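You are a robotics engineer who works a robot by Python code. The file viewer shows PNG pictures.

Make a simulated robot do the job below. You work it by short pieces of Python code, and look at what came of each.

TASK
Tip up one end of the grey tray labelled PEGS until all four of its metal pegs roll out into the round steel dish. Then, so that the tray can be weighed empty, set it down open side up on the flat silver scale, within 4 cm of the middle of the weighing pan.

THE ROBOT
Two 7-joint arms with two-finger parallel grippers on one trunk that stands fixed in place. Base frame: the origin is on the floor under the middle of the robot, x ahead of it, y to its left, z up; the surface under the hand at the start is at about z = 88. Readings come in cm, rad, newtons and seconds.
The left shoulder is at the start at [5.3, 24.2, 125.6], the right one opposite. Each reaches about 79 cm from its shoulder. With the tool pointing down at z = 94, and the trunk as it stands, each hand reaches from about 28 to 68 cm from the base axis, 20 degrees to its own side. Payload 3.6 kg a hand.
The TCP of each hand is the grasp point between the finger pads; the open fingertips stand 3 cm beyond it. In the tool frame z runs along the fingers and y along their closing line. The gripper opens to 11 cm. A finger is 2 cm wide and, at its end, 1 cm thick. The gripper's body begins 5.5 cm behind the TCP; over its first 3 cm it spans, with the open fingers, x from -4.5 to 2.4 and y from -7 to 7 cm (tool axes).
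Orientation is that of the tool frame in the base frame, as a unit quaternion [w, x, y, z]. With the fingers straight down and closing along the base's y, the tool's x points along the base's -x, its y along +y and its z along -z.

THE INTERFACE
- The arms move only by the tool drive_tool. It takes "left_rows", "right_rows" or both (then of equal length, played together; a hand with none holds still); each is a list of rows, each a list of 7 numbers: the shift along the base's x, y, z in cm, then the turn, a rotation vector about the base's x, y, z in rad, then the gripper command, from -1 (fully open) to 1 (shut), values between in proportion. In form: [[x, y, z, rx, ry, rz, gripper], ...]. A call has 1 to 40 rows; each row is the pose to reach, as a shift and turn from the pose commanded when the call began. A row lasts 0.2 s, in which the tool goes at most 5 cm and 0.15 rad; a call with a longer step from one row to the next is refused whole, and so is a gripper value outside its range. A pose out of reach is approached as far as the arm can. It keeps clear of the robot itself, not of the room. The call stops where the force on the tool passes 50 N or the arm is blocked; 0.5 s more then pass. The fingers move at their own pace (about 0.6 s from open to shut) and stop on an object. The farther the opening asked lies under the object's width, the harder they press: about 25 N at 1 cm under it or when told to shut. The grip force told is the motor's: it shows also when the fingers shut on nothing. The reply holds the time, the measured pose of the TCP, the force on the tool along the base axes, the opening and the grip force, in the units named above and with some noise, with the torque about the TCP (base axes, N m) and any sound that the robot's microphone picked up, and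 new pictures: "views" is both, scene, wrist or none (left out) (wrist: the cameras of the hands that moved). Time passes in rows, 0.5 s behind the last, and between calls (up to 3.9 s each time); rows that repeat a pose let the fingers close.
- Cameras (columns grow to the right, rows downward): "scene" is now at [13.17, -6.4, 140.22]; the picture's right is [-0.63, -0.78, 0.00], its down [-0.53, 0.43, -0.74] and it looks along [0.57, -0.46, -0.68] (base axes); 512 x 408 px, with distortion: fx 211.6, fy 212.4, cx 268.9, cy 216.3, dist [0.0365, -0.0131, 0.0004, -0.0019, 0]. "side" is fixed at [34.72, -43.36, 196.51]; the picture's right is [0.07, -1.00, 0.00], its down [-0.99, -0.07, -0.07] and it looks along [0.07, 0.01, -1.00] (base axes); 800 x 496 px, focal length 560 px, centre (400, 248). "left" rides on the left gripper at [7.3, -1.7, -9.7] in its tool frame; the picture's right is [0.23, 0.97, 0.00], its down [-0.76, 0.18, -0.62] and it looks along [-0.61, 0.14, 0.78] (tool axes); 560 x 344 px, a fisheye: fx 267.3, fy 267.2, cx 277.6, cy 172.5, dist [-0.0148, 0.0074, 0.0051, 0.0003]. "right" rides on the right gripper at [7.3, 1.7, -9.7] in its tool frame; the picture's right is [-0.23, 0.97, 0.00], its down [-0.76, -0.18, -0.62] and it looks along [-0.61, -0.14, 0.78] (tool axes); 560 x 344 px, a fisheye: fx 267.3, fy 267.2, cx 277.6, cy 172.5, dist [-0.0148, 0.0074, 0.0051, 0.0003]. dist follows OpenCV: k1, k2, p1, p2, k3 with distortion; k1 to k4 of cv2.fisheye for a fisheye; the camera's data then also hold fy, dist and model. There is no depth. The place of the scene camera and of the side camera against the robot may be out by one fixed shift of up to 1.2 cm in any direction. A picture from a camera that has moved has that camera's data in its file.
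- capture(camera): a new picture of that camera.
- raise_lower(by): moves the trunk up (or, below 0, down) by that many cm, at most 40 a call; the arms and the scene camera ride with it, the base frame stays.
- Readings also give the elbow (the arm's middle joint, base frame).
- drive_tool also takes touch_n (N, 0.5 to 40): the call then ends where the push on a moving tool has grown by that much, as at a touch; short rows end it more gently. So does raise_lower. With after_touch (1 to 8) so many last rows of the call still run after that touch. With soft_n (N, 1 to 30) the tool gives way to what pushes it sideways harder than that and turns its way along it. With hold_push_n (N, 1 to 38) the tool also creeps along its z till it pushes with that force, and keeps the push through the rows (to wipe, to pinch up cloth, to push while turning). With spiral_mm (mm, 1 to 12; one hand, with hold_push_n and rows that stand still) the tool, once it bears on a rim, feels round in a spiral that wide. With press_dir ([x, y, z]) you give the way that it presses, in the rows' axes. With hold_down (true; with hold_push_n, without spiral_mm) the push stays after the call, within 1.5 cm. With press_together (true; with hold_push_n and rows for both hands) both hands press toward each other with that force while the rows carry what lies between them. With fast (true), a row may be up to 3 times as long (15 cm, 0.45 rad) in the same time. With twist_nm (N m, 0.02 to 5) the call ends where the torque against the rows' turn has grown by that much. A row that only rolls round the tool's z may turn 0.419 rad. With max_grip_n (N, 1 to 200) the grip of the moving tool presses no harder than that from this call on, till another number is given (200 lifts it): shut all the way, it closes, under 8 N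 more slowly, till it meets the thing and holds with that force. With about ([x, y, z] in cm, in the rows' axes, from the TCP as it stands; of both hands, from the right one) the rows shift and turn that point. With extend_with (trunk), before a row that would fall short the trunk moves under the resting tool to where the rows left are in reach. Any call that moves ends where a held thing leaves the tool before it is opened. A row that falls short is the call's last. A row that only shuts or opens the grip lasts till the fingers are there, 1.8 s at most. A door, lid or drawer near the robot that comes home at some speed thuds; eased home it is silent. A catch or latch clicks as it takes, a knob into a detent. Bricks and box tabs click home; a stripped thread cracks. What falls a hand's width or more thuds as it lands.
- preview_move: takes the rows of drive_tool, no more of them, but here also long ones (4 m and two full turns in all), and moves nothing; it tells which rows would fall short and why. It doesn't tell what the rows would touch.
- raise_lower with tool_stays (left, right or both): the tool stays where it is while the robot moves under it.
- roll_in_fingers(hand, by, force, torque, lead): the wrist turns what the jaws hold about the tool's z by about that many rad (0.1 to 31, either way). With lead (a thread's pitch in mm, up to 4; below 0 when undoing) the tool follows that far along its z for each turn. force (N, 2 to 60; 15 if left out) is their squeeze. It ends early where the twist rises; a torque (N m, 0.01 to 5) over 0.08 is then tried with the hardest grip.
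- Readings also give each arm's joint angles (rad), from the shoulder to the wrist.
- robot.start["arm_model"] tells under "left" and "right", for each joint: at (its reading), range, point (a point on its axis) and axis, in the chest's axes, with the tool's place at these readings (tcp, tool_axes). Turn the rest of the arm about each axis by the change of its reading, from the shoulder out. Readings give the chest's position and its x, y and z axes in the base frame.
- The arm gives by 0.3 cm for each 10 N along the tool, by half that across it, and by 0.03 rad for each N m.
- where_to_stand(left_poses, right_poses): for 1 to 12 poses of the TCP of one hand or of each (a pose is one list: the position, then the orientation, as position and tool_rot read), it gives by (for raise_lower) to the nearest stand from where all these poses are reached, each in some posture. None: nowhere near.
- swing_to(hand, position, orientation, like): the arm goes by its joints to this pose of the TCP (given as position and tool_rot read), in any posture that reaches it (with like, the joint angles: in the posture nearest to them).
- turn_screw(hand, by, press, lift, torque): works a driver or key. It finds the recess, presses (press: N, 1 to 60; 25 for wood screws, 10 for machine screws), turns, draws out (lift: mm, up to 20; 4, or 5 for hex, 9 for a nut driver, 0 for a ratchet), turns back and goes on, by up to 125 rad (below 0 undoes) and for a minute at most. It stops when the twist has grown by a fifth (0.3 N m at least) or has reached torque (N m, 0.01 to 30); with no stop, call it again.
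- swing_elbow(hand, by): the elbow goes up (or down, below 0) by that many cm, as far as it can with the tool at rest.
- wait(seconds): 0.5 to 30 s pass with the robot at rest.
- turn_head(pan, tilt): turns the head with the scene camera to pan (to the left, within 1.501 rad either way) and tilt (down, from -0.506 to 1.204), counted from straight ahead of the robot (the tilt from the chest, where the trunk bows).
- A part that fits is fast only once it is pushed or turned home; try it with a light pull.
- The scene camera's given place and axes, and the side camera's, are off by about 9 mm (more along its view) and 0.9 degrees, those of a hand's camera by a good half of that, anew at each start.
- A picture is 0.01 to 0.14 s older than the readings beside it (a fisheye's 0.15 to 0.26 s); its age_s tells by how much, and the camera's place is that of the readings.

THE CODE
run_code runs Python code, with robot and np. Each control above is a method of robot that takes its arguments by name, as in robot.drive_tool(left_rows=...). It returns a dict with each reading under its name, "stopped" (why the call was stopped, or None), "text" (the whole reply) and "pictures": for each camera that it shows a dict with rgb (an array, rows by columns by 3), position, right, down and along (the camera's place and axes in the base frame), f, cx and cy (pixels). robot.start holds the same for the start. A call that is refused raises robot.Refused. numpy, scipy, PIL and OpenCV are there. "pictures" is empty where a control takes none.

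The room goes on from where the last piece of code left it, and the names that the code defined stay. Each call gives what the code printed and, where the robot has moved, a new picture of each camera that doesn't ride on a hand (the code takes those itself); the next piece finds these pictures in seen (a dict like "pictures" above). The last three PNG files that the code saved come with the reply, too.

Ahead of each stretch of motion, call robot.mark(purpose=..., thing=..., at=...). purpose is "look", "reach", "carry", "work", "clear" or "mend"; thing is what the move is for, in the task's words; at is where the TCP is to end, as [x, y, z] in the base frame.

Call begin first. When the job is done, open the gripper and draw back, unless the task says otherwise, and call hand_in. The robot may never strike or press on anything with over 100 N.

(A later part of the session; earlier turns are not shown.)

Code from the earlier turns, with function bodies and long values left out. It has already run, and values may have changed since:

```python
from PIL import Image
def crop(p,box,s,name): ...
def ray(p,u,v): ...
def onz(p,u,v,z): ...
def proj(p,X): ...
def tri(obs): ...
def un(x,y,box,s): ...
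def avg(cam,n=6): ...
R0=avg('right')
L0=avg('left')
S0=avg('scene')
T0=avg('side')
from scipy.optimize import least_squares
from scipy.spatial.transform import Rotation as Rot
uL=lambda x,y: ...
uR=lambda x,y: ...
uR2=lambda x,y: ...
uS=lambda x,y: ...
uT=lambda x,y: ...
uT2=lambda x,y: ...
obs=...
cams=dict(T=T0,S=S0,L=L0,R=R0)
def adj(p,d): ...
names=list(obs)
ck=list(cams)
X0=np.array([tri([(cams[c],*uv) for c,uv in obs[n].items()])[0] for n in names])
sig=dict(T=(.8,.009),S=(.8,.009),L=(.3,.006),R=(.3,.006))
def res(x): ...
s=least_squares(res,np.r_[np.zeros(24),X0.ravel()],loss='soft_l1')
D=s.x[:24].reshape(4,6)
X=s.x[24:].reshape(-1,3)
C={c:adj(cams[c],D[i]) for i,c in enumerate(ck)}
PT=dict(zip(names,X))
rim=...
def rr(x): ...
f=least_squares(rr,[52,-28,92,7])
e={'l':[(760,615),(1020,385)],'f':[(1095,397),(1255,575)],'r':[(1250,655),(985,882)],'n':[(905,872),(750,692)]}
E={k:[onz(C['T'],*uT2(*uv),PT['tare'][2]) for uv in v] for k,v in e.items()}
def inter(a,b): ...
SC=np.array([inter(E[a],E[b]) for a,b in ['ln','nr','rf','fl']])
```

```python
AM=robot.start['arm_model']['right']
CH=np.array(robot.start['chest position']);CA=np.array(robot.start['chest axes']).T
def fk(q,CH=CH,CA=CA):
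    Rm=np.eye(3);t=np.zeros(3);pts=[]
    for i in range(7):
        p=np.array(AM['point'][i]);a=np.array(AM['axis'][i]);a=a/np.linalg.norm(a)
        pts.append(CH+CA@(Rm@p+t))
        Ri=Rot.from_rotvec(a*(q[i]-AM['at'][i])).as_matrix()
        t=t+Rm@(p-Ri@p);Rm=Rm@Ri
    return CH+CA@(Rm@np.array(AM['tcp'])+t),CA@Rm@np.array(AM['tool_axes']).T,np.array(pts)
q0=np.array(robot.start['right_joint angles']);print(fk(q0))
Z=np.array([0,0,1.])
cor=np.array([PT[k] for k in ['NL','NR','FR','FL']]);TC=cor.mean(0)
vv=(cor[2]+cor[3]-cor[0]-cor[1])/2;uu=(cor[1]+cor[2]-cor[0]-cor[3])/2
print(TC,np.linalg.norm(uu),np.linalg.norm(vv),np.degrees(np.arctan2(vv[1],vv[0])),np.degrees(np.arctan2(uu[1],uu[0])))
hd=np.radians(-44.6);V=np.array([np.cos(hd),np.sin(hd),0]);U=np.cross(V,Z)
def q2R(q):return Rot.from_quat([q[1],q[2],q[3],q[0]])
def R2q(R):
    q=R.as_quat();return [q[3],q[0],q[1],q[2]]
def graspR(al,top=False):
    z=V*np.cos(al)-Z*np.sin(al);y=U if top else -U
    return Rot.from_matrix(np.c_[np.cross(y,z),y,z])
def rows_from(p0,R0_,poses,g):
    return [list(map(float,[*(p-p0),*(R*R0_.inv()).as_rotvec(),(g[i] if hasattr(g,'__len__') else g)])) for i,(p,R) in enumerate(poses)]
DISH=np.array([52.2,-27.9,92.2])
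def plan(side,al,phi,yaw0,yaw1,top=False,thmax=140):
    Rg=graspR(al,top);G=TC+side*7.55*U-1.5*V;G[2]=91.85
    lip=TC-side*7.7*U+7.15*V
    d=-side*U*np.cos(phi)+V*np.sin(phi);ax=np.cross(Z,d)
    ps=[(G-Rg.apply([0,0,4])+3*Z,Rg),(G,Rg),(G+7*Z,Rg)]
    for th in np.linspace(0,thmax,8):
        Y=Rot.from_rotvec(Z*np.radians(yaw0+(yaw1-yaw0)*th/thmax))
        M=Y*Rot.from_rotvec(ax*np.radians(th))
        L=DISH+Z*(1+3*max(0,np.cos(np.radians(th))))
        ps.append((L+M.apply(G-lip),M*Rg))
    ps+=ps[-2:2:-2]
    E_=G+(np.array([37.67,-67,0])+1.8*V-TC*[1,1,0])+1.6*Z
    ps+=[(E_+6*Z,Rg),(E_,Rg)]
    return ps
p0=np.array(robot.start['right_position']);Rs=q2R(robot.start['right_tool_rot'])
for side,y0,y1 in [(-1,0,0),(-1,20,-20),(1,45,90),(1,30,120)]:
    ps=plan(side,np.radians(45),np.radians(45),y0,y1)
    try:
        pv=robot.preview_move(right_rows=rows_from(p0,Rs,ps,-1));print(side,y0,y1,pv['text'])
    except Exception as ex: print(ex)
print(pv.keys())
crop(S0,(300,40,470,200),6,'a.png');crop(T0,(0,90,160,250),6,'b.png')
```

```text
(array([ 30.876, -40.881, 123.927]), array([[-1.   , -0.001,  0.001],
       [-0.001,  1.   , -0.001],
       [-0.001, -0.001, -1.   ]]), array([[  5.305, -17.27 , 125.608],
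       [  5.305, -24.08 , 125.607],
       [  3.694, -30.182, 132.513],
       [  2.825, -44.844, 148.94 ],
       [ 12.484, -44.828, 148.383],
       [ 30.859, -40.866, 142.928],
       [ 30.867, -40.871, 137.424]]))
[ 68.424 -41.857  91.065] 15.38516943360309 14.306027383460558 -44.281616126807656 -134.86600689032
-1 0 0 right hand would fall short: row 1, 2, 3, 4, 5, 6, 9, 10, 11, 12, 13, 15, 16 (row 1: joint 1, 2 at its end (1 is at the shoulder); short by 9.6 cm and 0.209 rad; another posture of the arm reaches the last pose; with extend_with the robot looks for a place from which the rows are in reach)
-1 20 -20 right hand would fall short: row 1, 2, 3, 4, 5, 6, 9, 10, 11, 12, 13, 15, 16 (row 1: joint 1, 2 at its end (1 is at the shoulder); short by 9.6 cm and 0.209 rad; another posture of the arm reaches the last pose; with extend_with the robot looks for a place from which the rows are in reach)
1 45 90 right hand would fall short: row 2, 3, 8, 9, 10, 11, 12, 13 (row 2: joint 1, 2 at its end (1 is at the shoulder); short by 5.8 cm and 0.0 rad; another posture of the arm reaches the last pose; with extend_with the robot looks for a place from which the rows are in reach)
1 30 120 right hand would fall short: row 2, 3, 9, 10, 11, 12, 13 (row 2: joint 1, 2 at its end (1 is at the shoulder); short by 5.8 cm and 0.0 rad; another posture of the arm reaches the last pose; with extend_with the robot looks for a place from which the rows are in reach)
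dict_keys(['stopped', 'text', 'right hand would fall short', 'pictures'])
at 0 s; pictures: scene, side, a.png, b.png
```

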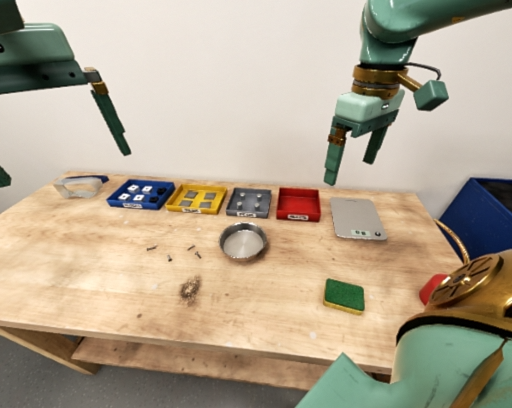

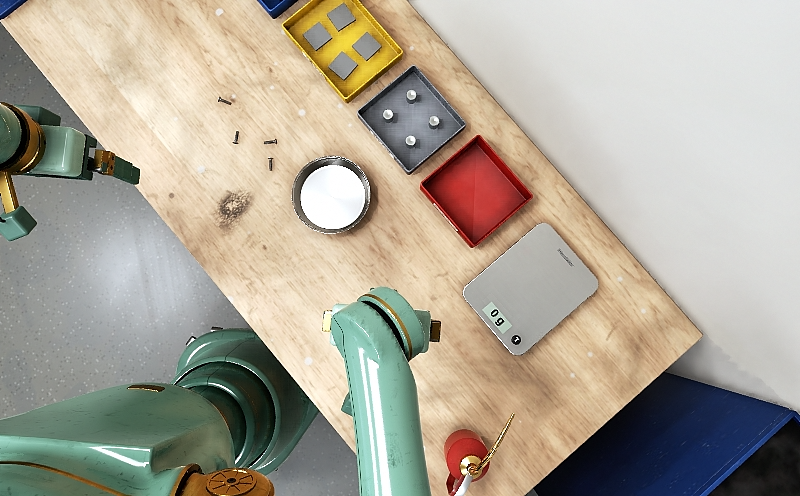

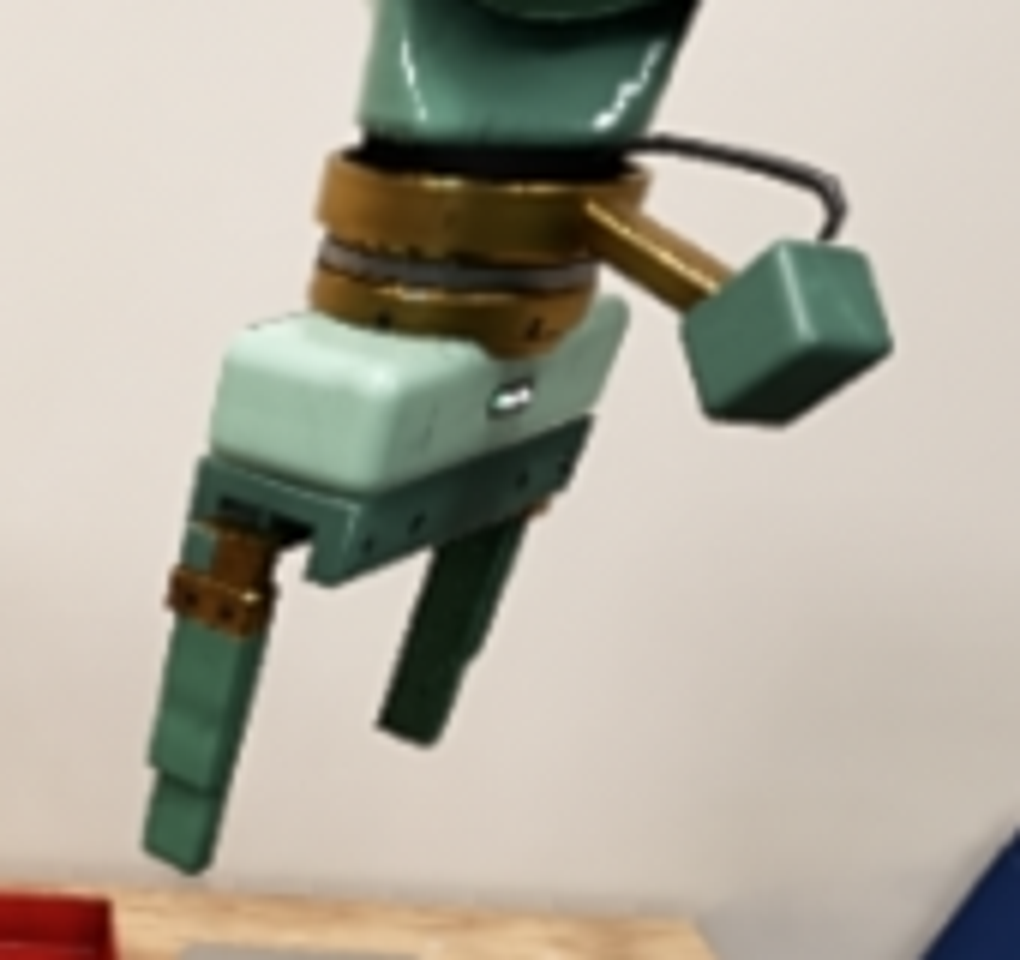

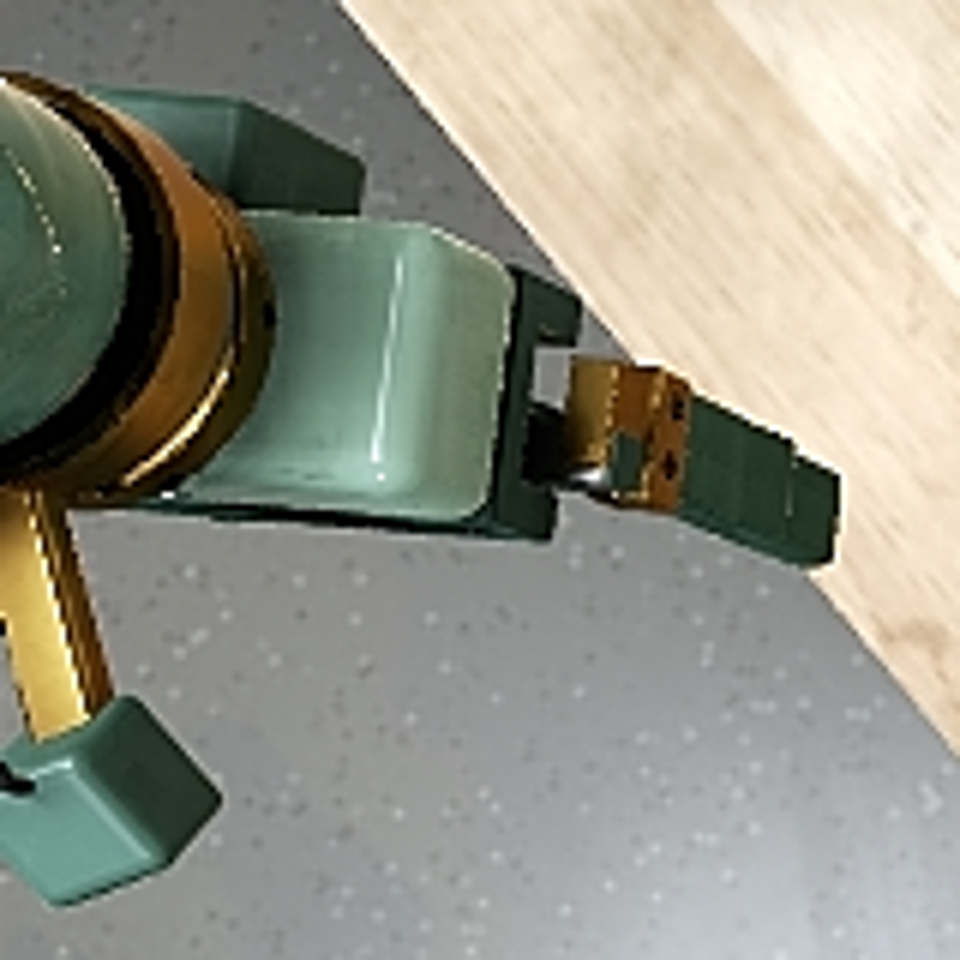

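```python
AX=np.array(AM['axis']);AX/=np.linalg.norm(AX,axis=1)[:,None];PP=np.array(AM['point']);AT=np.array(AM['at']);RG=np.array(AM['range'])
KK=[np.array([[0,-a[2],a[1]],[a[2],0,-a[0]],[-a[1],a[0],0]]) for a in AX];K2=[k@k for k in KK];I3=np.eye(3)
TA=np.array(AM['tool_axes']).T;TP=np.array(AM['tcp'])
def fkj(q,dz=0):
    Rm=CA.copy();t=CH+Z*dz;pts=np.zeros((7,3));ax=np.zeros((7,3))
    for i in range(7):
        pts[i]=Rm@PP[i]+t;ax[i]=Rm@AX[i];a=q[i]-AT[i]
        Ri=I3+np.sin(a)*KK[i]+(1-np.cos(a))*K2[i]
        t=t+Rm@(PP[i]-Ri@PP[i]);Rm=Rm@Ri
    p=Rm@TP+t
    return p,Rm@TA,pts,np.r_[np.cross(ax,p-pts).T/30,ax.T]
MID=RG.mean(1);HALF=(RG[:,1]-RG[:,0])/2
def ik(p,R,q,dz=0,it=30,k=.03):
    q=q.copy();Rm=R.as_matrix()
    for i in range(it):
        pp,RR,pts,J=fkj(q,dz)
        e=np.r_[(p-pp)/30,Rot.from_matrix(Rm@RR.T).as_rotvec()]
        if i>3 and np.linalg.norm(e)<1e-3:break
        Ji=J.T@np.linalg.inv(J@J.T+1e-3*np.eye(6))
        dq=Ji@e
        if i<3:dq+=(np.eye(7)-Ji@J)@(-k*((q-MID)/HALF)**5*3)
        q=np.clip(q+dq*min(1,.4/(np.abs(dq).max()+1e-9)),RG[:,0]+.03,RG[:,1]-.03)
    return q,np.linalg.norm(e),pts
def dense(ps,ds=4,da=.14):
    out=[ps[0]]
    for (a,A),(b,B) in zip(ps[:-1],ps[1:]):
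        rv=(B*A.inv()).as_rotvec();n=int(max(1,np.ceil(np.linalg.norm(b-a)/ds),np.ceil(np.linalg.norm(rv)/da)))
        out+=[(a+(b-a)*k/n,Rot.from_rotvec(rv*k/n)*A) for k in range(1,n+1)]
    return out
rng=np.random.default_rng(0)
def sols(p,R,dz=0,n=40):
    S={}
    for i in range(n):
        q,e,pts=ik(p,R,rng.uniform(RG[:,0],RG[:,1]),dz,it=50)
        if e<5e-3:
            for j in range(15):q,e,pts=ik(p,R,q,dz,k=.1)
            key=(q[1]>1.57,q[5]>0,q[4]>0,q[6]>0);m=np.abs((q-MID)/HALF)[[0,1,2,4,5,6]].max()
            if key not in S or m<S[key][0]:S[key]=(m,q)
    return [v[1] for v in S.values()]
def track(ps,q,dz=0):
    Q=[];Es=[];El=[]
    for p,R in ps:
        q,e,pts=ik(p,R,q,dz);Q.append(q);Es.append(e);El.append(pts[[3,5]])
    return np.array(Q),np.array(Es),np.array(El)
import time;t0=time.time()
for top in [False,True]:
  for side,y0,y1 in [(-1,0,0),(1,45,90)]:
    ps=dense(plan(side,np.radians(45),np.radians(45),y0,y1,top))
    print('---',top,side)
    for q in sols(*ps[0],n=25):
        Q,Es,El=track(ps,q)
        print(q.round(2),'err',Es.max().round(3),'step',np.abs(np.diff(Q,axis=0)).max().round(2),'\n    min',Q.min(0).round(2),'max',Q.max(0).round(2),'elb',El[0,0].round(),El[:,:,2].min(0).round())
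print(time.time()-t0)
```

```text
--- False -1
[ 1.03  0.04 -0.11  0.79  2.26  1.42 -2.65] err 3.29 step 3.93 
    min [ 0.76 -0.35 -2.54  0.12 -2.83  0.78 -2.97] max [2.14 1.6  0.07 2.01 2.27 2.69 0.19] elb [ 32. -25. 110.] [110.  99.]
[ 1.2  -0.32  0.99  0.79 -1.12 -0.99  0.86] err 4.424 step 4.17 
    min [ 0.79 -0.32 -2.54  0.06 -2.83 -2.83 -2.97] max [ 2.94  2.54  2.54  2.36 -0.37  1.93  2.97] elb [ 33. -17. 113.] [99. 77.]
[ 1.6   0.32 -2.13  0.79 -2.39  1.16 -1.83] err 4.759 step 3.07 
    min [-0.97 -0.37 -2.54  0.06 -2.83  0.89 -2.97] max [ 2.94  1.6   0.64  2.01 -0.06  2.83  0.09] elb [ 36. -32. 122.] [97. 70.]
[ 1.28  0.36 -1.23  0.79  0.82 -1.44  1.77] err 4.091 step 3.9 
    min [-0.96  0.08 -1.37  0.06  0.77 -2.83 -2.03] max [ 2.94  2.54  2.54  0.79  2.83 -0.95  1.77] elb [ 34. -32. 115.] [99. 77.]
--- False 1
[ 1.71  0.85 -2.13  1.46 -2.73  1.25 -1.67] err 2.278 step 1.13 
    min [ 1.45 -0.37 -2.54  0.16 -2.83  0.49 -2.97] max [ 2.35  1.88 -1.81  2.11 -2.    2.83 -1.63] elb [ 28. -46. 125.] [121. 105.]
[ 0.63  0.26  0.03  1.46  0.24 -1.66  1.15] err 0.064 step 0.25 
    min [-0.1  -0.25 -2.54  0.98  0.18 -2.83  0.44] max [ 1.92  1.86  0.36  2.11  2.09 -0.45  1.76] elb [ 23. -32. 101.] [ 99. 100.]
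[ 0.9  -0.31  0.84  1.46  2.02  1.22  2.82] err 0.001 step 0.31 
    min [ 0.49 -0.34 -0.69  0.98  0.87  0.98  0.94] max [1.02 0.27 1.68 2.11 2.62 2.83 2.97] elb [ 29. -17. 106.] [98. 99.]
[ 1.72 -0.37  2.15  1.46 -0.99 -0.36 -0.68] err 1.698 step 0.54 
    min [ 1.51 -0.37  2.    1.19 -2.83 -1.97 -2.3 ] max [ 2.39  0.48  2.54  2.11 -0.03 -0.21  0.66] elb [ 35. -15. 126.] [119.  97.]
--- True -1
[ 1.25  0.35 -1.13  0.79  0.76 -1.45 -1.4 ] err 4.395 step 3.77 
    min [ 1.25 -0.37 -1.29  0.11 -0.35 -2.83 -1.89] max [2.94 1.51 2.54 2.25 2.83 2.83 1.41] elb [ 34. -32. 115.] [114.  99.]
[ 1.6   0.33 -2.1   0.79 -2.41  1.17  1.31] err 2.927 step 3.63 
    min [ 0.62 -0.32 -2.54  0.06 -2.83  0.45 -2.97] max [ 2.33  1.6   0.04  2.01 -1.52  2.73  1.87] elb [ 35. -32. 122.] [106.  99.]
[ 1.04 -0.09  0.22  0.79  2.02  1.32  0.4 ] err 2.796 step 4.25 
    min [ 0.62 -0.37 -2.54  0.06 -2.83  0.45 -2.97] max [2.33 1.6  0.33 2.01 2.03 2.63 1.87] elb [ 32. -22. 110.] [106.  99.]
--- True 1
[ 1.21  0.91 -1.36  1.46  0.96 -1.51 -1.18] err 0.064 step 0.29 
    min [ 0.96 -0.25 -2.54  0.98  0.52 -2.83 -2.24] max [ 1.9   1.86 -1.22  2.11  2.09 -0.45 -1.18] elb [ 25. -47. 117.] [115. 100.]
[ 1.69  0.86 -2.09  1.46 -2.75  1.27  1.45] err 0.469 step 0.3 
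    min [ 1.39 -0.37 -2.54  1.02 -2.83  0.48 -1.14] max [ 2.09  1.87 -1.74  2.11 -2.52  2.5   1.5 ] elb [ 28. -46. 125.] [121. 104.]
[ 0.68  0.01  0.34  1.46  2.2   1.53 -0.07] err 0.04 step 0.33 
    min [ 0.24 -0.25 -2.54  0.99  2.19  1.25 -1.56] max [1.71 0.89 1.54 2.11 2.83 2.83 0.1 ] elb [ 25. -25. 101.] [ 96. 100.]
3.6543400287628174
at 0 s; pictures: none, as the robot has not moved
```

```python
def rot(i,a):return I3+np.sin(a)*KK[i]+(1-np.cos(a))*K2[i]
def pk1(w,a,b):
    a=a-w*(w@a);b=b-w*(w@b);return np.arctan2(w@np.cross(a,b),a@b)
def dec(i,M):
    w1,w2,w3=AX[i:i+3];u=w3;v=M@w3;c=w1@w2
    al=(c*(w2@u)-w1@v)/(c*c-1);be=(c*(w1@v)-w2@u)/(c*c-1);n=np.cross(w1,w2)
    g2=(1-al*al-be*be-2*al*be*c)/(n@n)
    if g2<0:return []
    out=[]
    for sg in (1,-1):
        z=al*w1+be*w2+sg*np.sqrt(g2)*n
        b=pk1(w2,u,z);a=pk1(w1,z,v);N=(rot(i,a)@rot(i+1,b)).T@M
        q=np.array([a,b,pk1(w3,w2,N@w2)])+AT[i:i+3]
        out.append((q+np.pi)%(2*np.pi)-np.pi)
    return out
SH=PP[1];W0=PP[5]
eg=np.linspace(.3,2.51,300);wg=np.array([PP[3]+rot(3,e-AT[3])@(W0-PP[3])-SH for e in eg]);dg=np.linalg.norm(wg,axis=1)
print(dg[[0,50,-1]])
def aik(p,R,psi,dz=0):
    M=CA.T@R.as_matrix()@TA.T;w=CA.T@(p-CH-Z*dz)+M@(W0-TP)-SH;d=np.linalg.norm(w)
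    if d>dg[0] or d<dg[-1]:return None
    e=np.interp(-d,-dg,eg);w0=PP[3]+rot(3,e-AT[3])@(W0-PP[3])-SH
    a0=w0/np.linalg.norm(w0);b0=PP[3]-SH;b0=b0-a0*(a0@b0);b0/=np.linalg.norm(b0)
    a=w/d;dn=-Z+a*a[2];dn/=np.linalg.norm(dn);out=np.cross(dn,a);b=dn*np.cos(psi)+out*np.sin(psi)
    Ms=np.c_[a,b,np.cross(a,b)]@np.c_[a0,b0,np.cross(a0,b0)].T
    return dec(0,Ms),e,dec(4,(Ms@rot(3,e-AT[3])).T@M),CH+Z*dz+CA@(SH+Ms@(PP[3]-SH))
def marg(q,i):return np.minimum(q-RG[i:i+3,0],RG[i:i+3,1]-q).min()
PS=np.radians(np.arange(-60,181,8))
def fmap(ps,dz=0):
    F=np.full((2,len(PS),len(ps)),-1.)
    for j,(p,R) in enumerate(ps):
        for i,psi in enumerate(PS):
            s=aik(p,R,psi,dz)
            if s is None:continue
            ms=max([marg(q,0) for q in s[0] if abs(q[1])<1.571]+[-1])
            for q in s[2]:F[int(q[1]>0),i,j]=min(ms,marg(q,4))
    return F
from PIL import ImageDraw
def show(items,name):
    im=Image.new('RGB',(1300,len(items)*145),'white');dr=ImageDraw.Draw(im)
    for k,(t,F) in enumerate(items):
        for b in range(2):
            g=np.clip(F[b]/.6,0,1);a=np.stack([np.where(F[b]>0,255*(1-g),0),np.where(F[b]>0,100+155*g,0),0*g],-1).astype(np.uint8)
            im.paste(Image.fromarray(a).resize((600,124),Image.NEAREST),(30+b*630,k*145+15))
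        dr.text((30,k*145+2),t,fill='black')
        for a in (0,45,90,135):dr.text((2,k*145+15+(a+60)/2-3),str(a),fill='black')
    im.save(name)
items=[]
for top in (False,True):
    for y0,y1 in [(45,90),(30,120),(45,140),(80,110)]:
        ps=dense(plan(1,np.radians(45),np.radians(45),y0,y1,top),5,.2)
        items.append((f'top {top} yaw {y0} {y1}   (left: q6<0, right: q6>0)',fmap(ps)))
show(items,'a.png')
```

```text
[60.196 58.586 24.279]
at 0 s; pictures: a.png
```

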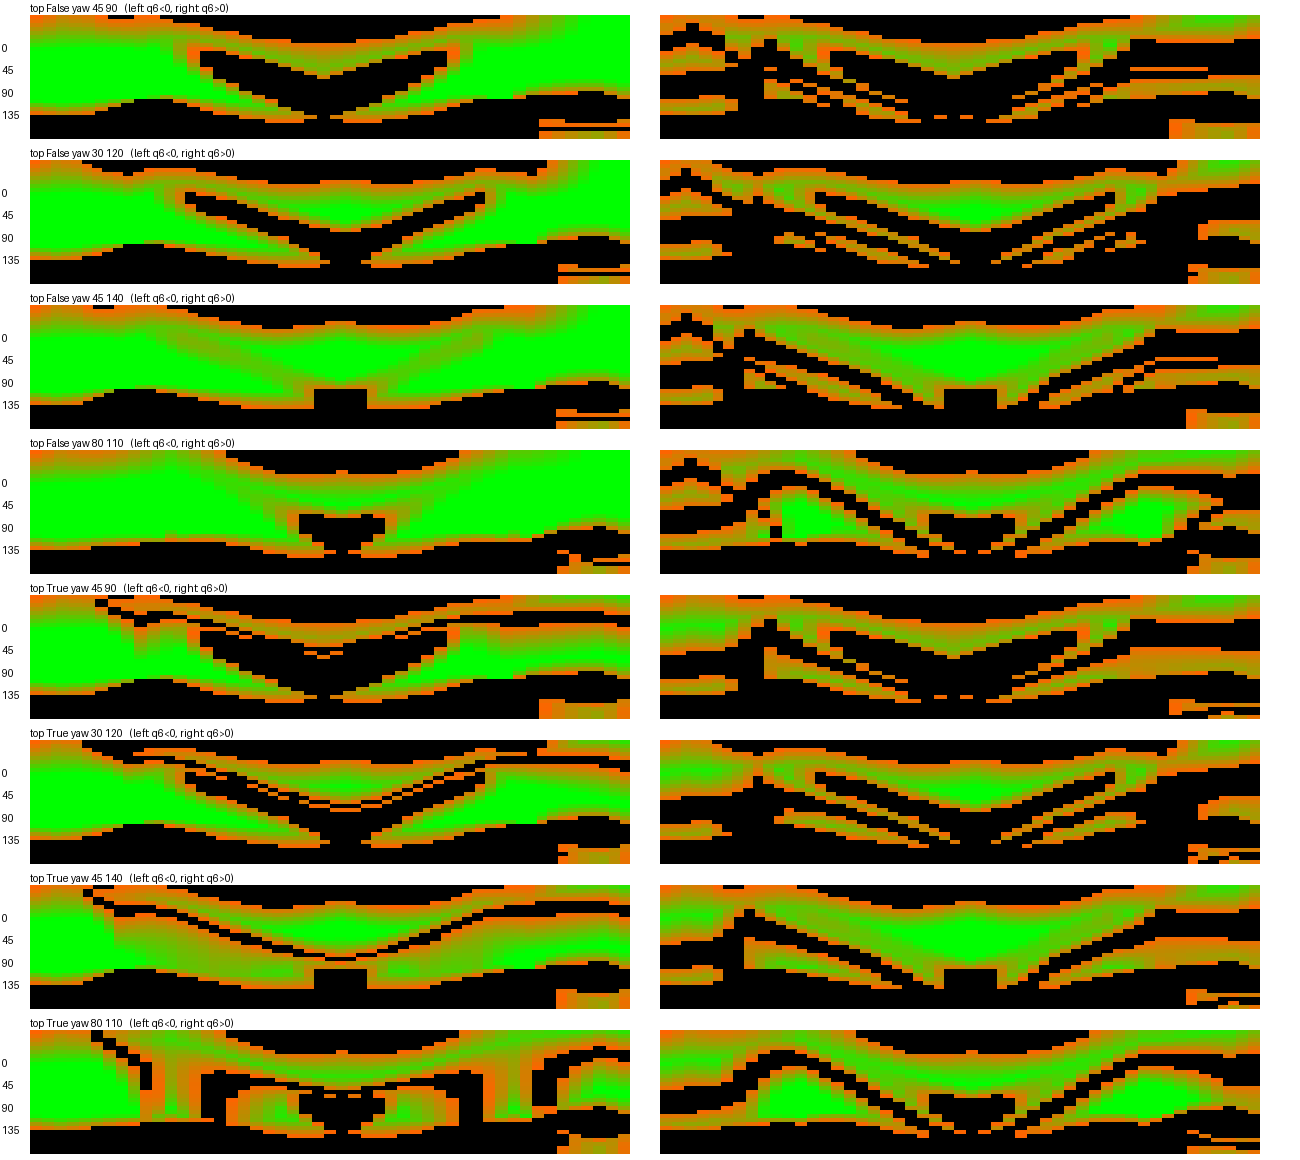

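```python
AL=np.radians(50);Rg=graspR(AL)
G=TC+7.55*U-.3*V;G[2]=92.0
PRE=G+11*Z-5*V
print(G,PRE)
for psi in (50,70,90):
    s=aik(PRE,Rg,np.radians(psi))
    qt=np.r_[[q for q in s[0] if abs(q[1])<1.571][0],s[1],[q for q in s[2] if q[1]<0][0]]
    print(psi,qt,s[3])
    for f in np.linspace(0,1,6):
        p,Rm,pts,_=fkj(q0+(qt-q0)*f);d=(PRE-p0)/np.linalg.norm(PRE-p0)
        print('   ',p.round(),Rm[:,2].round(2),pts[3].round(),np.linalg.norm(np.cross(p-p0,d)).round(1))
items=[]
for y0,y1 in [(45,140),(55,150),(60,140),(70,150),(60,165)]:
    ps=dense(plan(1,AL,np.radians(45),y0,y1),5,.2);items.append((f'yaw {y0} {y1}',fmap(ps)))
show(items,'a.png')
print((proj(C['S'],R0['position'])-[300,40])*6,(proj(C['T'],L0['position'])-[0,90])*6)
print('tips',(proj(C['S'],[p0+[a,b,-3] for a in(-1,1) for b in (6.5,-5.5)])-[300,40])*6)
pl=np.array(robot.start['left_position']);print((proj(C['T'],[pl+[a,-6.5,-3] for a in(-1,1)])-[0,90])*6)
```

```text
[ 62.909 -47.022  92.   ] [ 59.349 -43.512 103.   ]
50 [ 0.862  0.721 -0.551  1.532  0.939 -1.933  1.689] [ 24.114 -43.531 109.808]
    [ 31. -41. 124.] [ 0. -0. -1.] [  3. -45. 149.] 0.2
    [ 35. -49. 121.] [ 0.15 -0.06 -0.99] [  3. -52. 141.] 7.2
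    [ 39. -54. 115.] [ 0.26 -0.14 -0.95] [  6. -55. 131.] 12.0
    [ 45. -55. 109.] [ 0.33 -0.23 -0.91] [ 11. -55. 122.] 12.8
    [ 52. -51. 104.] [ 0.39 -0.34 -0.86] [ 17. -51. 114.] 8.8
    [ 59. -44. 103.] [ 0.46 -0.45 -0.77] [ 24. -44. 110.] 0.0
70 [ 1.095  0.889 -0.98   1.532  1.105 -1.787  1.846] [ 24.328 -46.79  115.402]
    [ 31. -41. 124.] [ 0. -0. -1.] [  3. -45. 149.] 0.2
    [ 33. -49. 120.] [ 0.13 -0.04 -0.99] [  2. -51. 141.] 8.1
    [ 37. -54. 114.] [ 0.21 -0.1  -0.97] [  4. -55. 132.] 13.3
    [ 43. -55. 107.] [ 0.25 -0.19 -0.95] [  9. -55. 124.] 14.2
    [ 51. -51. 103.] [ 0.32 -0.31 -0.89] [ 17. -52. 118.] 9.8
    [ 59. -44. 103.] [ 0.46 -0.45 -0.77] [ 24. -47. 115.] 0.0
90 [ 1.464  0.962 -1.538  1.532  1.229 -1.585  1.96 ] [ 25.158 -48.006 121.71 ]
    [ 31. -41. 124.] [ 0. -0. -1.] [  3. -45. 149.] 0.2
    [ 32. -50. 119.] [ 0.14  0.01 -0.99] [  1. -51. 141.] 9.2
    [ 35. -55. 112.] [ 0.19 -0.02 -0.98] [  3. -55. 132.] 14.7
    [ 41. -54. 104.] [ 0.2  -0.09 -0.97] [  9. -55. 125.] 15.2
    [ 50. -50. 101.] [ 0.27 -0.25 -0.93] [ 17. -53. 121.] 10.3
    [ 59. -44. 103.] [ 0.46 -0.45 -0.77] [ 25. -48. 122.] 0.0
[[701.361 406.837]] [[157.019 762.727]]
tips [[192.892 862.279]
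 [427.668 733.311]
 [139.065 832.842]
 [374.053 711.082]]
[[835.68  561.735]
 [846.828 466.759]]
at 0 s; pictures: a.png
```

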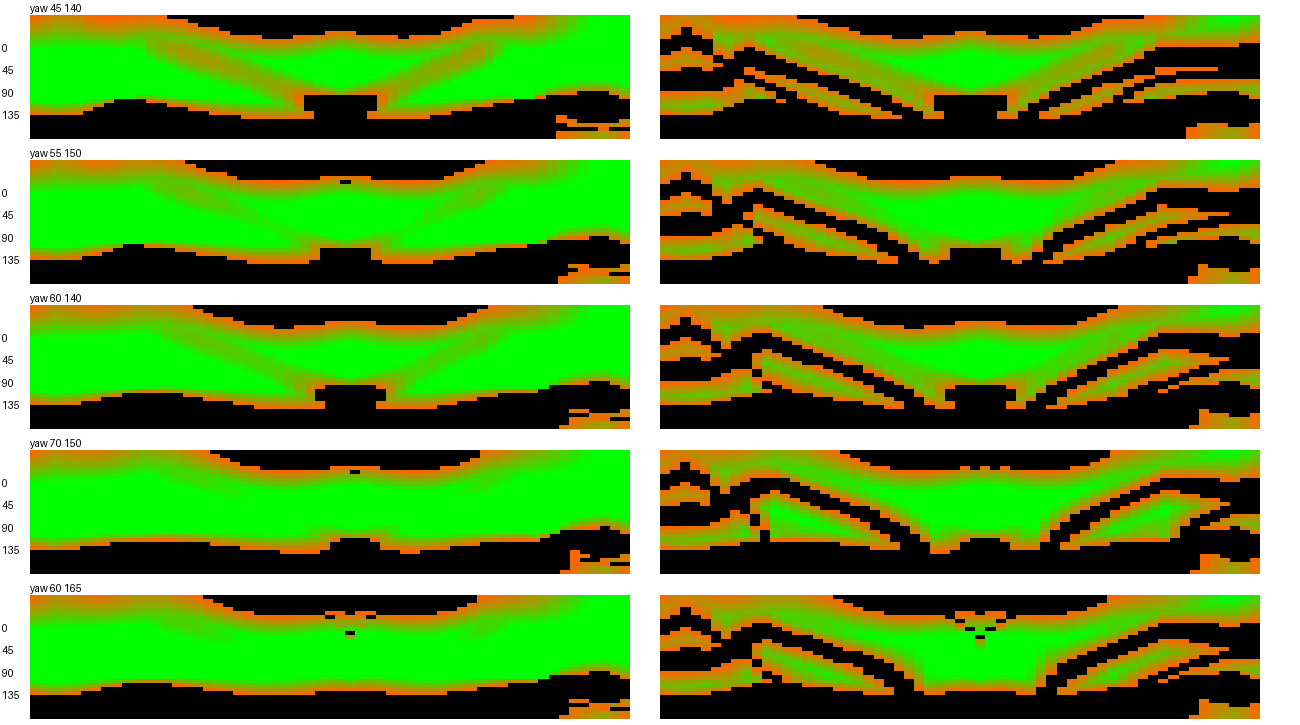

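```python
PRE=G+12*Z-5*V
s=aik(PRE,Rg,np.radians(68))
qt=np.r_[[q for q in s[0] if abs(q[1])<1.571][0],s[1],[q for q in s[2] if q[1]<0][0]]
robot.mark(purpose='reach',thing='grey tray labelled PEGS',at=[float(x) for x in G])
r=robot.swing_to(hand='right',position=[float(x) for x in PRE],orientation=[float(x) for x in R2q(Rg)],like=[float(x) for x in qt])
print(r['text'])
R1=avg('right',3);crop(R1,(0,0,560,344),3,'a.png')
```

```text
clock: 3.1
left_position: [46.85, -2.8, 131.12]
left_tool_rot: [0.0, -0.001, 1.0, -0.001]
left_wrist_force: [-0.1, 0.1, -1.0]
left_moment: [-0.02, -0.01, 0.02]
left_finger_gap: 10.98
left_gripper_force: 0.0
left_joint angles: [2.091, -0.028, -1.374, 1.025, 2.859, -2.517, 2.149]
left_elbow: [33.43, 20.6, 138.96]
right_position: [59.4, -43.5, 103.9]
right_tool_rot: [0.316, 0.357, 0.869, -0.129]
right_wrist_force: [-0.4, -0.7, 0.0]
right_moment: [0.03, 0.03, -0.02]
right_finger_gap: 10.97
right_gripper_force: 0.1
right_joint angles: [1.058, 0.864, -0.885, 1.536, 1.1, -1.845, 1.824]
right_elbow: [24.37, -46.37, 114.88]
trunk travel left (down, up): [-37.1, 39.2]
chest position: [3.37, 0.06, 125.78]
chest axes: [[0.9958, 0.0, -0.0914], [0.0, 1.0, 0.0002], [0.0914, -0.0002, 0.9958]]
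head pan, tilt: [-0.679, 0.744]
at 3 s; pictures: scene, side, a.png
```

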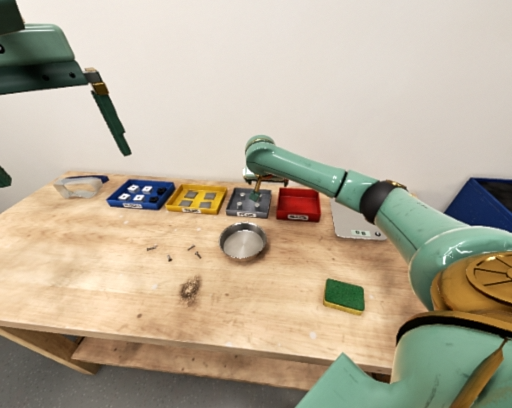

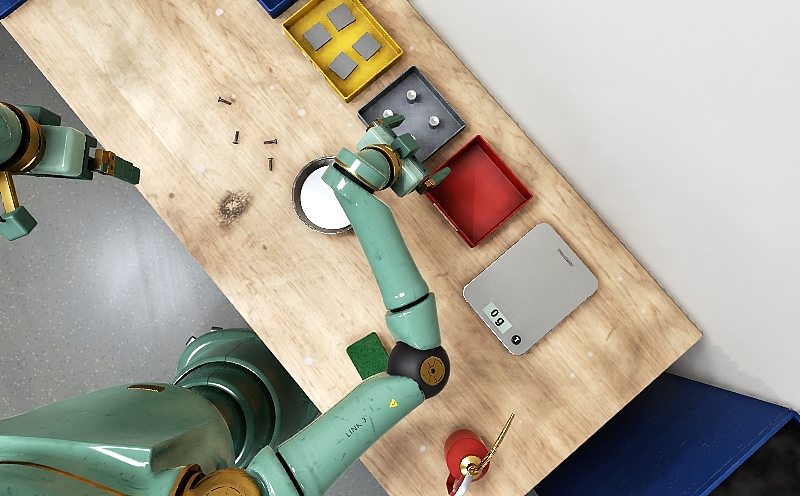

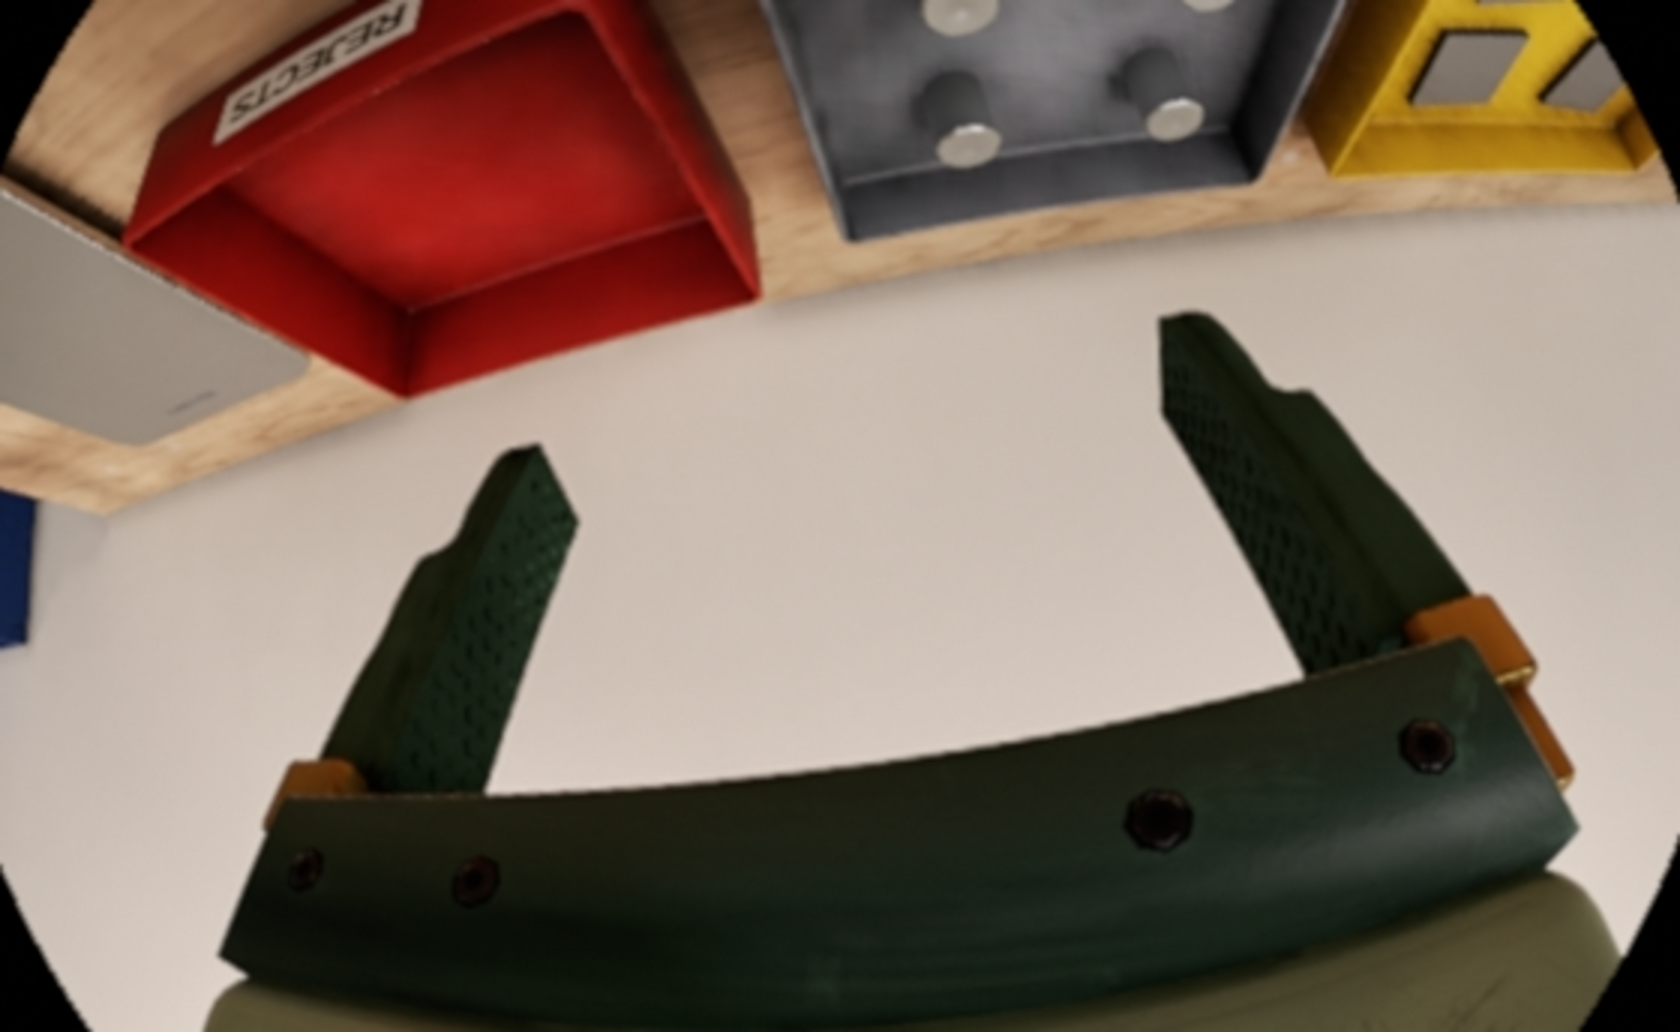

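```python
u3=lambda x,y:un(x,y,(0,0),3)
for n,uv in dict(pFR=(968,145),pFL=(1175,119),FR=(846,242),FL=(1260,181),rFL=(762,298),rFR=(406,400),pNR=(961,9)).items():obs[n]['R1']=u3(*uv)
p1=np.array(r['right_position']);Rt1=q2R(r['right_tool_rot'])
tips=[((1,-5.49,3),u3(539,444)),((-1,-5.49,3),u3(579,521)),((1,5.49,3),u3(1160,318)),((-1,5.49,3),u3(1163,412))]
def hand(p,Rt,d):return adj(p,np.r_[Rt.apply(d[:3]),Rt.apply(d[3:])])
def camset(D):return dict(T=adj(T0,D[0]),S=adj(S0,D[1]),L=adj(L0,D[2]),R=hand(R0,Rs,D[3]),R1=hand(R1,Rt1,D[3]))
def res2(x):
    D=x[:24].reshape(4,6);X=x[25:].reshape(-1,3);out=[];cs=camset(D)
    for c,q in cs.items():
        idx=[j for j,n in enumerate(names) if c in obs[n]]
        out+=list(((proj(q,X[idx])-np.array([obs[names[j]][c] for j in idx]))/.5).ravel())
    for i,c in enumerate('TSLR'):out+=list(D[i,:3]/sig[c][0])+list(D[i,3:]/sig[c][1])
    for t,uv in tips:out+=list((proj(cs['R1'],p1+Rt1.apply(np.array(t)*[x[24],1,1]))[0]-uv)/1.5)
    z=X[[names.index(n) for n in ['spot','w1','w3','NRb','NLb']],2]
    return np.array(out+list((z-z.mean())/.1))
s=least_squares(res2,np.r_[np.zeros(24),1,X.ravel()],loss='soft_l1')
D=s.x[:24].reshape(4,6);X=s.x[25:].reshape(-1,3);C=camset(D);PT=dict(zip(names,X))
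print(D,s.x[24],s.fun[-13:-5])
for n in names[:17]:print(n,PT[n].round(2))
cor=np.array([PT[k] for k in ['NL','NR','FR','FL']]);TC=cor.mean(0);print(TC)
for uv in [(768,0),(805,120),(846,238)]:
    w=onz(C['R1'],*u3(*uv),TC[2]);print('wall',(w-TC)@U,(w-TC)@V,(w-G)@U)
for y0,y1 in [(65,155),(70,150),(60,140)]:
    ps=plan(1,AL,np.radians(45),y0,y1)
    print(robot.preview_move(right_rows=rows_from(p1,Rt1,ps,.6))['text'])
```

```text
[[ 0.723 -0.125  0.047  0.004 -0.004  0.009]
 [-0.249 -0.751  0.934 -0.008 -0.01   0.002]
 [ 0.249 -0.546  0.022 -0.007 -0.005 -0.002]
 [-0.193 -0.17   1.057  0.009 -0.002  0.004]] 0.9339955086165559 [ 0.813 -0.232  0.8   -0.081 -0.554  0.322 -0.843  0.214]
pNL [ 69.35 -37.94  91.02]
pNR [ 64.59 -42.71  91.11]
pFR [ 68.79 -46.95  91.01]
pFL [ 73.52 -42.15  91.07]
NL [ 69.19 -32.1   91.16]
NR [ 58.37 -43.    91.06]
FR [ 68.49 -52.98  91.18]
FL [ 79.43 -42.05  91.2 ]
NRb [ 58.56 -42.77  88.37]
NLb [ 69.46 -32.06  88.35]
dish [ 52.71 -28.53  89.41]
tare [ 28.32 -65.51  89.93]
zero [ 32.99 -61.15  89.81]
rFL [ 66.32 -55.44  92.56]
rFR [ 55.37 -66.42  92.61]
rNL [ 55.98 -45.15  92.33]
spot [ 31.57 -47.34  88.34]
[ 68.869 -42.533  91.15 ]
wall 7.51001060681552 -4.545259025772017 0.12817814123417132
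wall 7.668414142177486 0.14028676767783907 0.2865816765961377
wall 7.691143979679487 6.8397650586075995 0.30931151409813856
every row is in reach
every row is in reach
every row is in reach
at 3 s; pictures: scene, side
```

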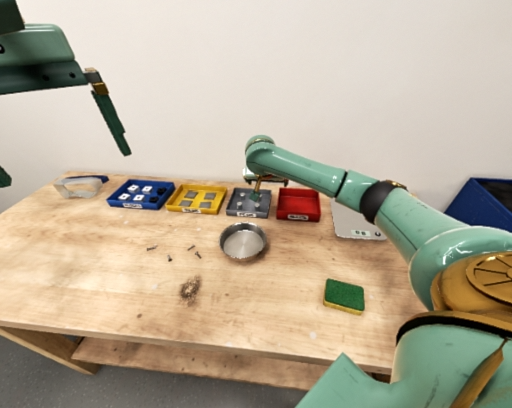

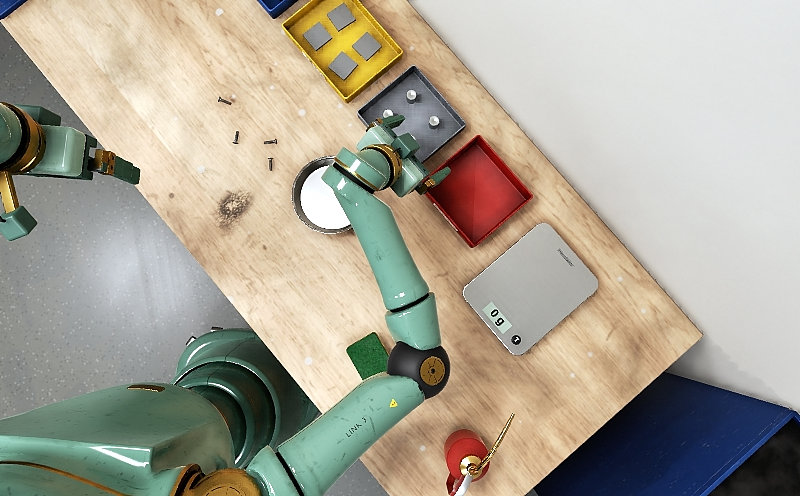

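```python
G=TC+7.5*U-.4*V;G[2]=91.95
cmd=[PRE.copy(),Rg]
def brief(r):
    print('stop',r['stopped'],'|',' | '.join(l for l in r['text'].split('\n') if not l.startswith(('left','trunk','chest axes','head'))))
def go(poses,g,**kw):
    global cmd,r
    r=robot.drive_tool(right_rows=rows_from(cmd[0],cmd[1],poses,g),**kw)
    cmd=[poses[-1][0].copy(),poses[-1][1]] if r['stopped'] is None else [np.array(r['right_position']),q2R(r['right_tool_rot'])]
    brief(r);return r
gv=lambda w:1-2*w/11
sm=lambda t:t*t*(3-2*t)
A=G+4*Z-1*V
go([(PRE+(A-PRE)*sm(k/6),Rg) for k in range(1,7)],gv(2.0))
R2=avg('right',3);crop(R2,(100,0,480,240),4,'a.png')
c2=hand(R2,q2R(r['right_tool_rot']),D[3])
for n in ['pNR','pFR','pFL','pNL','FR','NR','rFL']:print(n,((proj(c2,PT[n])[0]-[100,0]+.5)*4).round())
print(A)
```

```text
stop None | clock: 5.5 | right_position: [62.61, -46.74, 95.84] | right_tool_rot: [0.316, 0.356, 0.87, -0.13] | right_wrist_force: [0.5, 0.0, 0.0] | right_moment: [-0.01, 0.02, 0.0] | right_finger_gap: 2.03 | right_gripper_force: 0.1 | right_joint angles: [1.016, 0.763, -0.93, 1.199, 0.881, -1.47, 1.614] | right_elbow: [25.6, -44.06, 112.41] | right joints allow a turn about the tool's z of: [3.142, -4.887] | chest position: [3.37, 0.07, 125.78]
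pNR [1035.  197.]
pFR [996. 418.]
pFL [1367.  369.]
pNL [1523.  159.]
FR [756. 555.]
NR [483.  -1.]
rFL [605. 656.]
[ 62.606 -46.89   95.95 ]
at 5 s; pictures: scene, side, a.png
```

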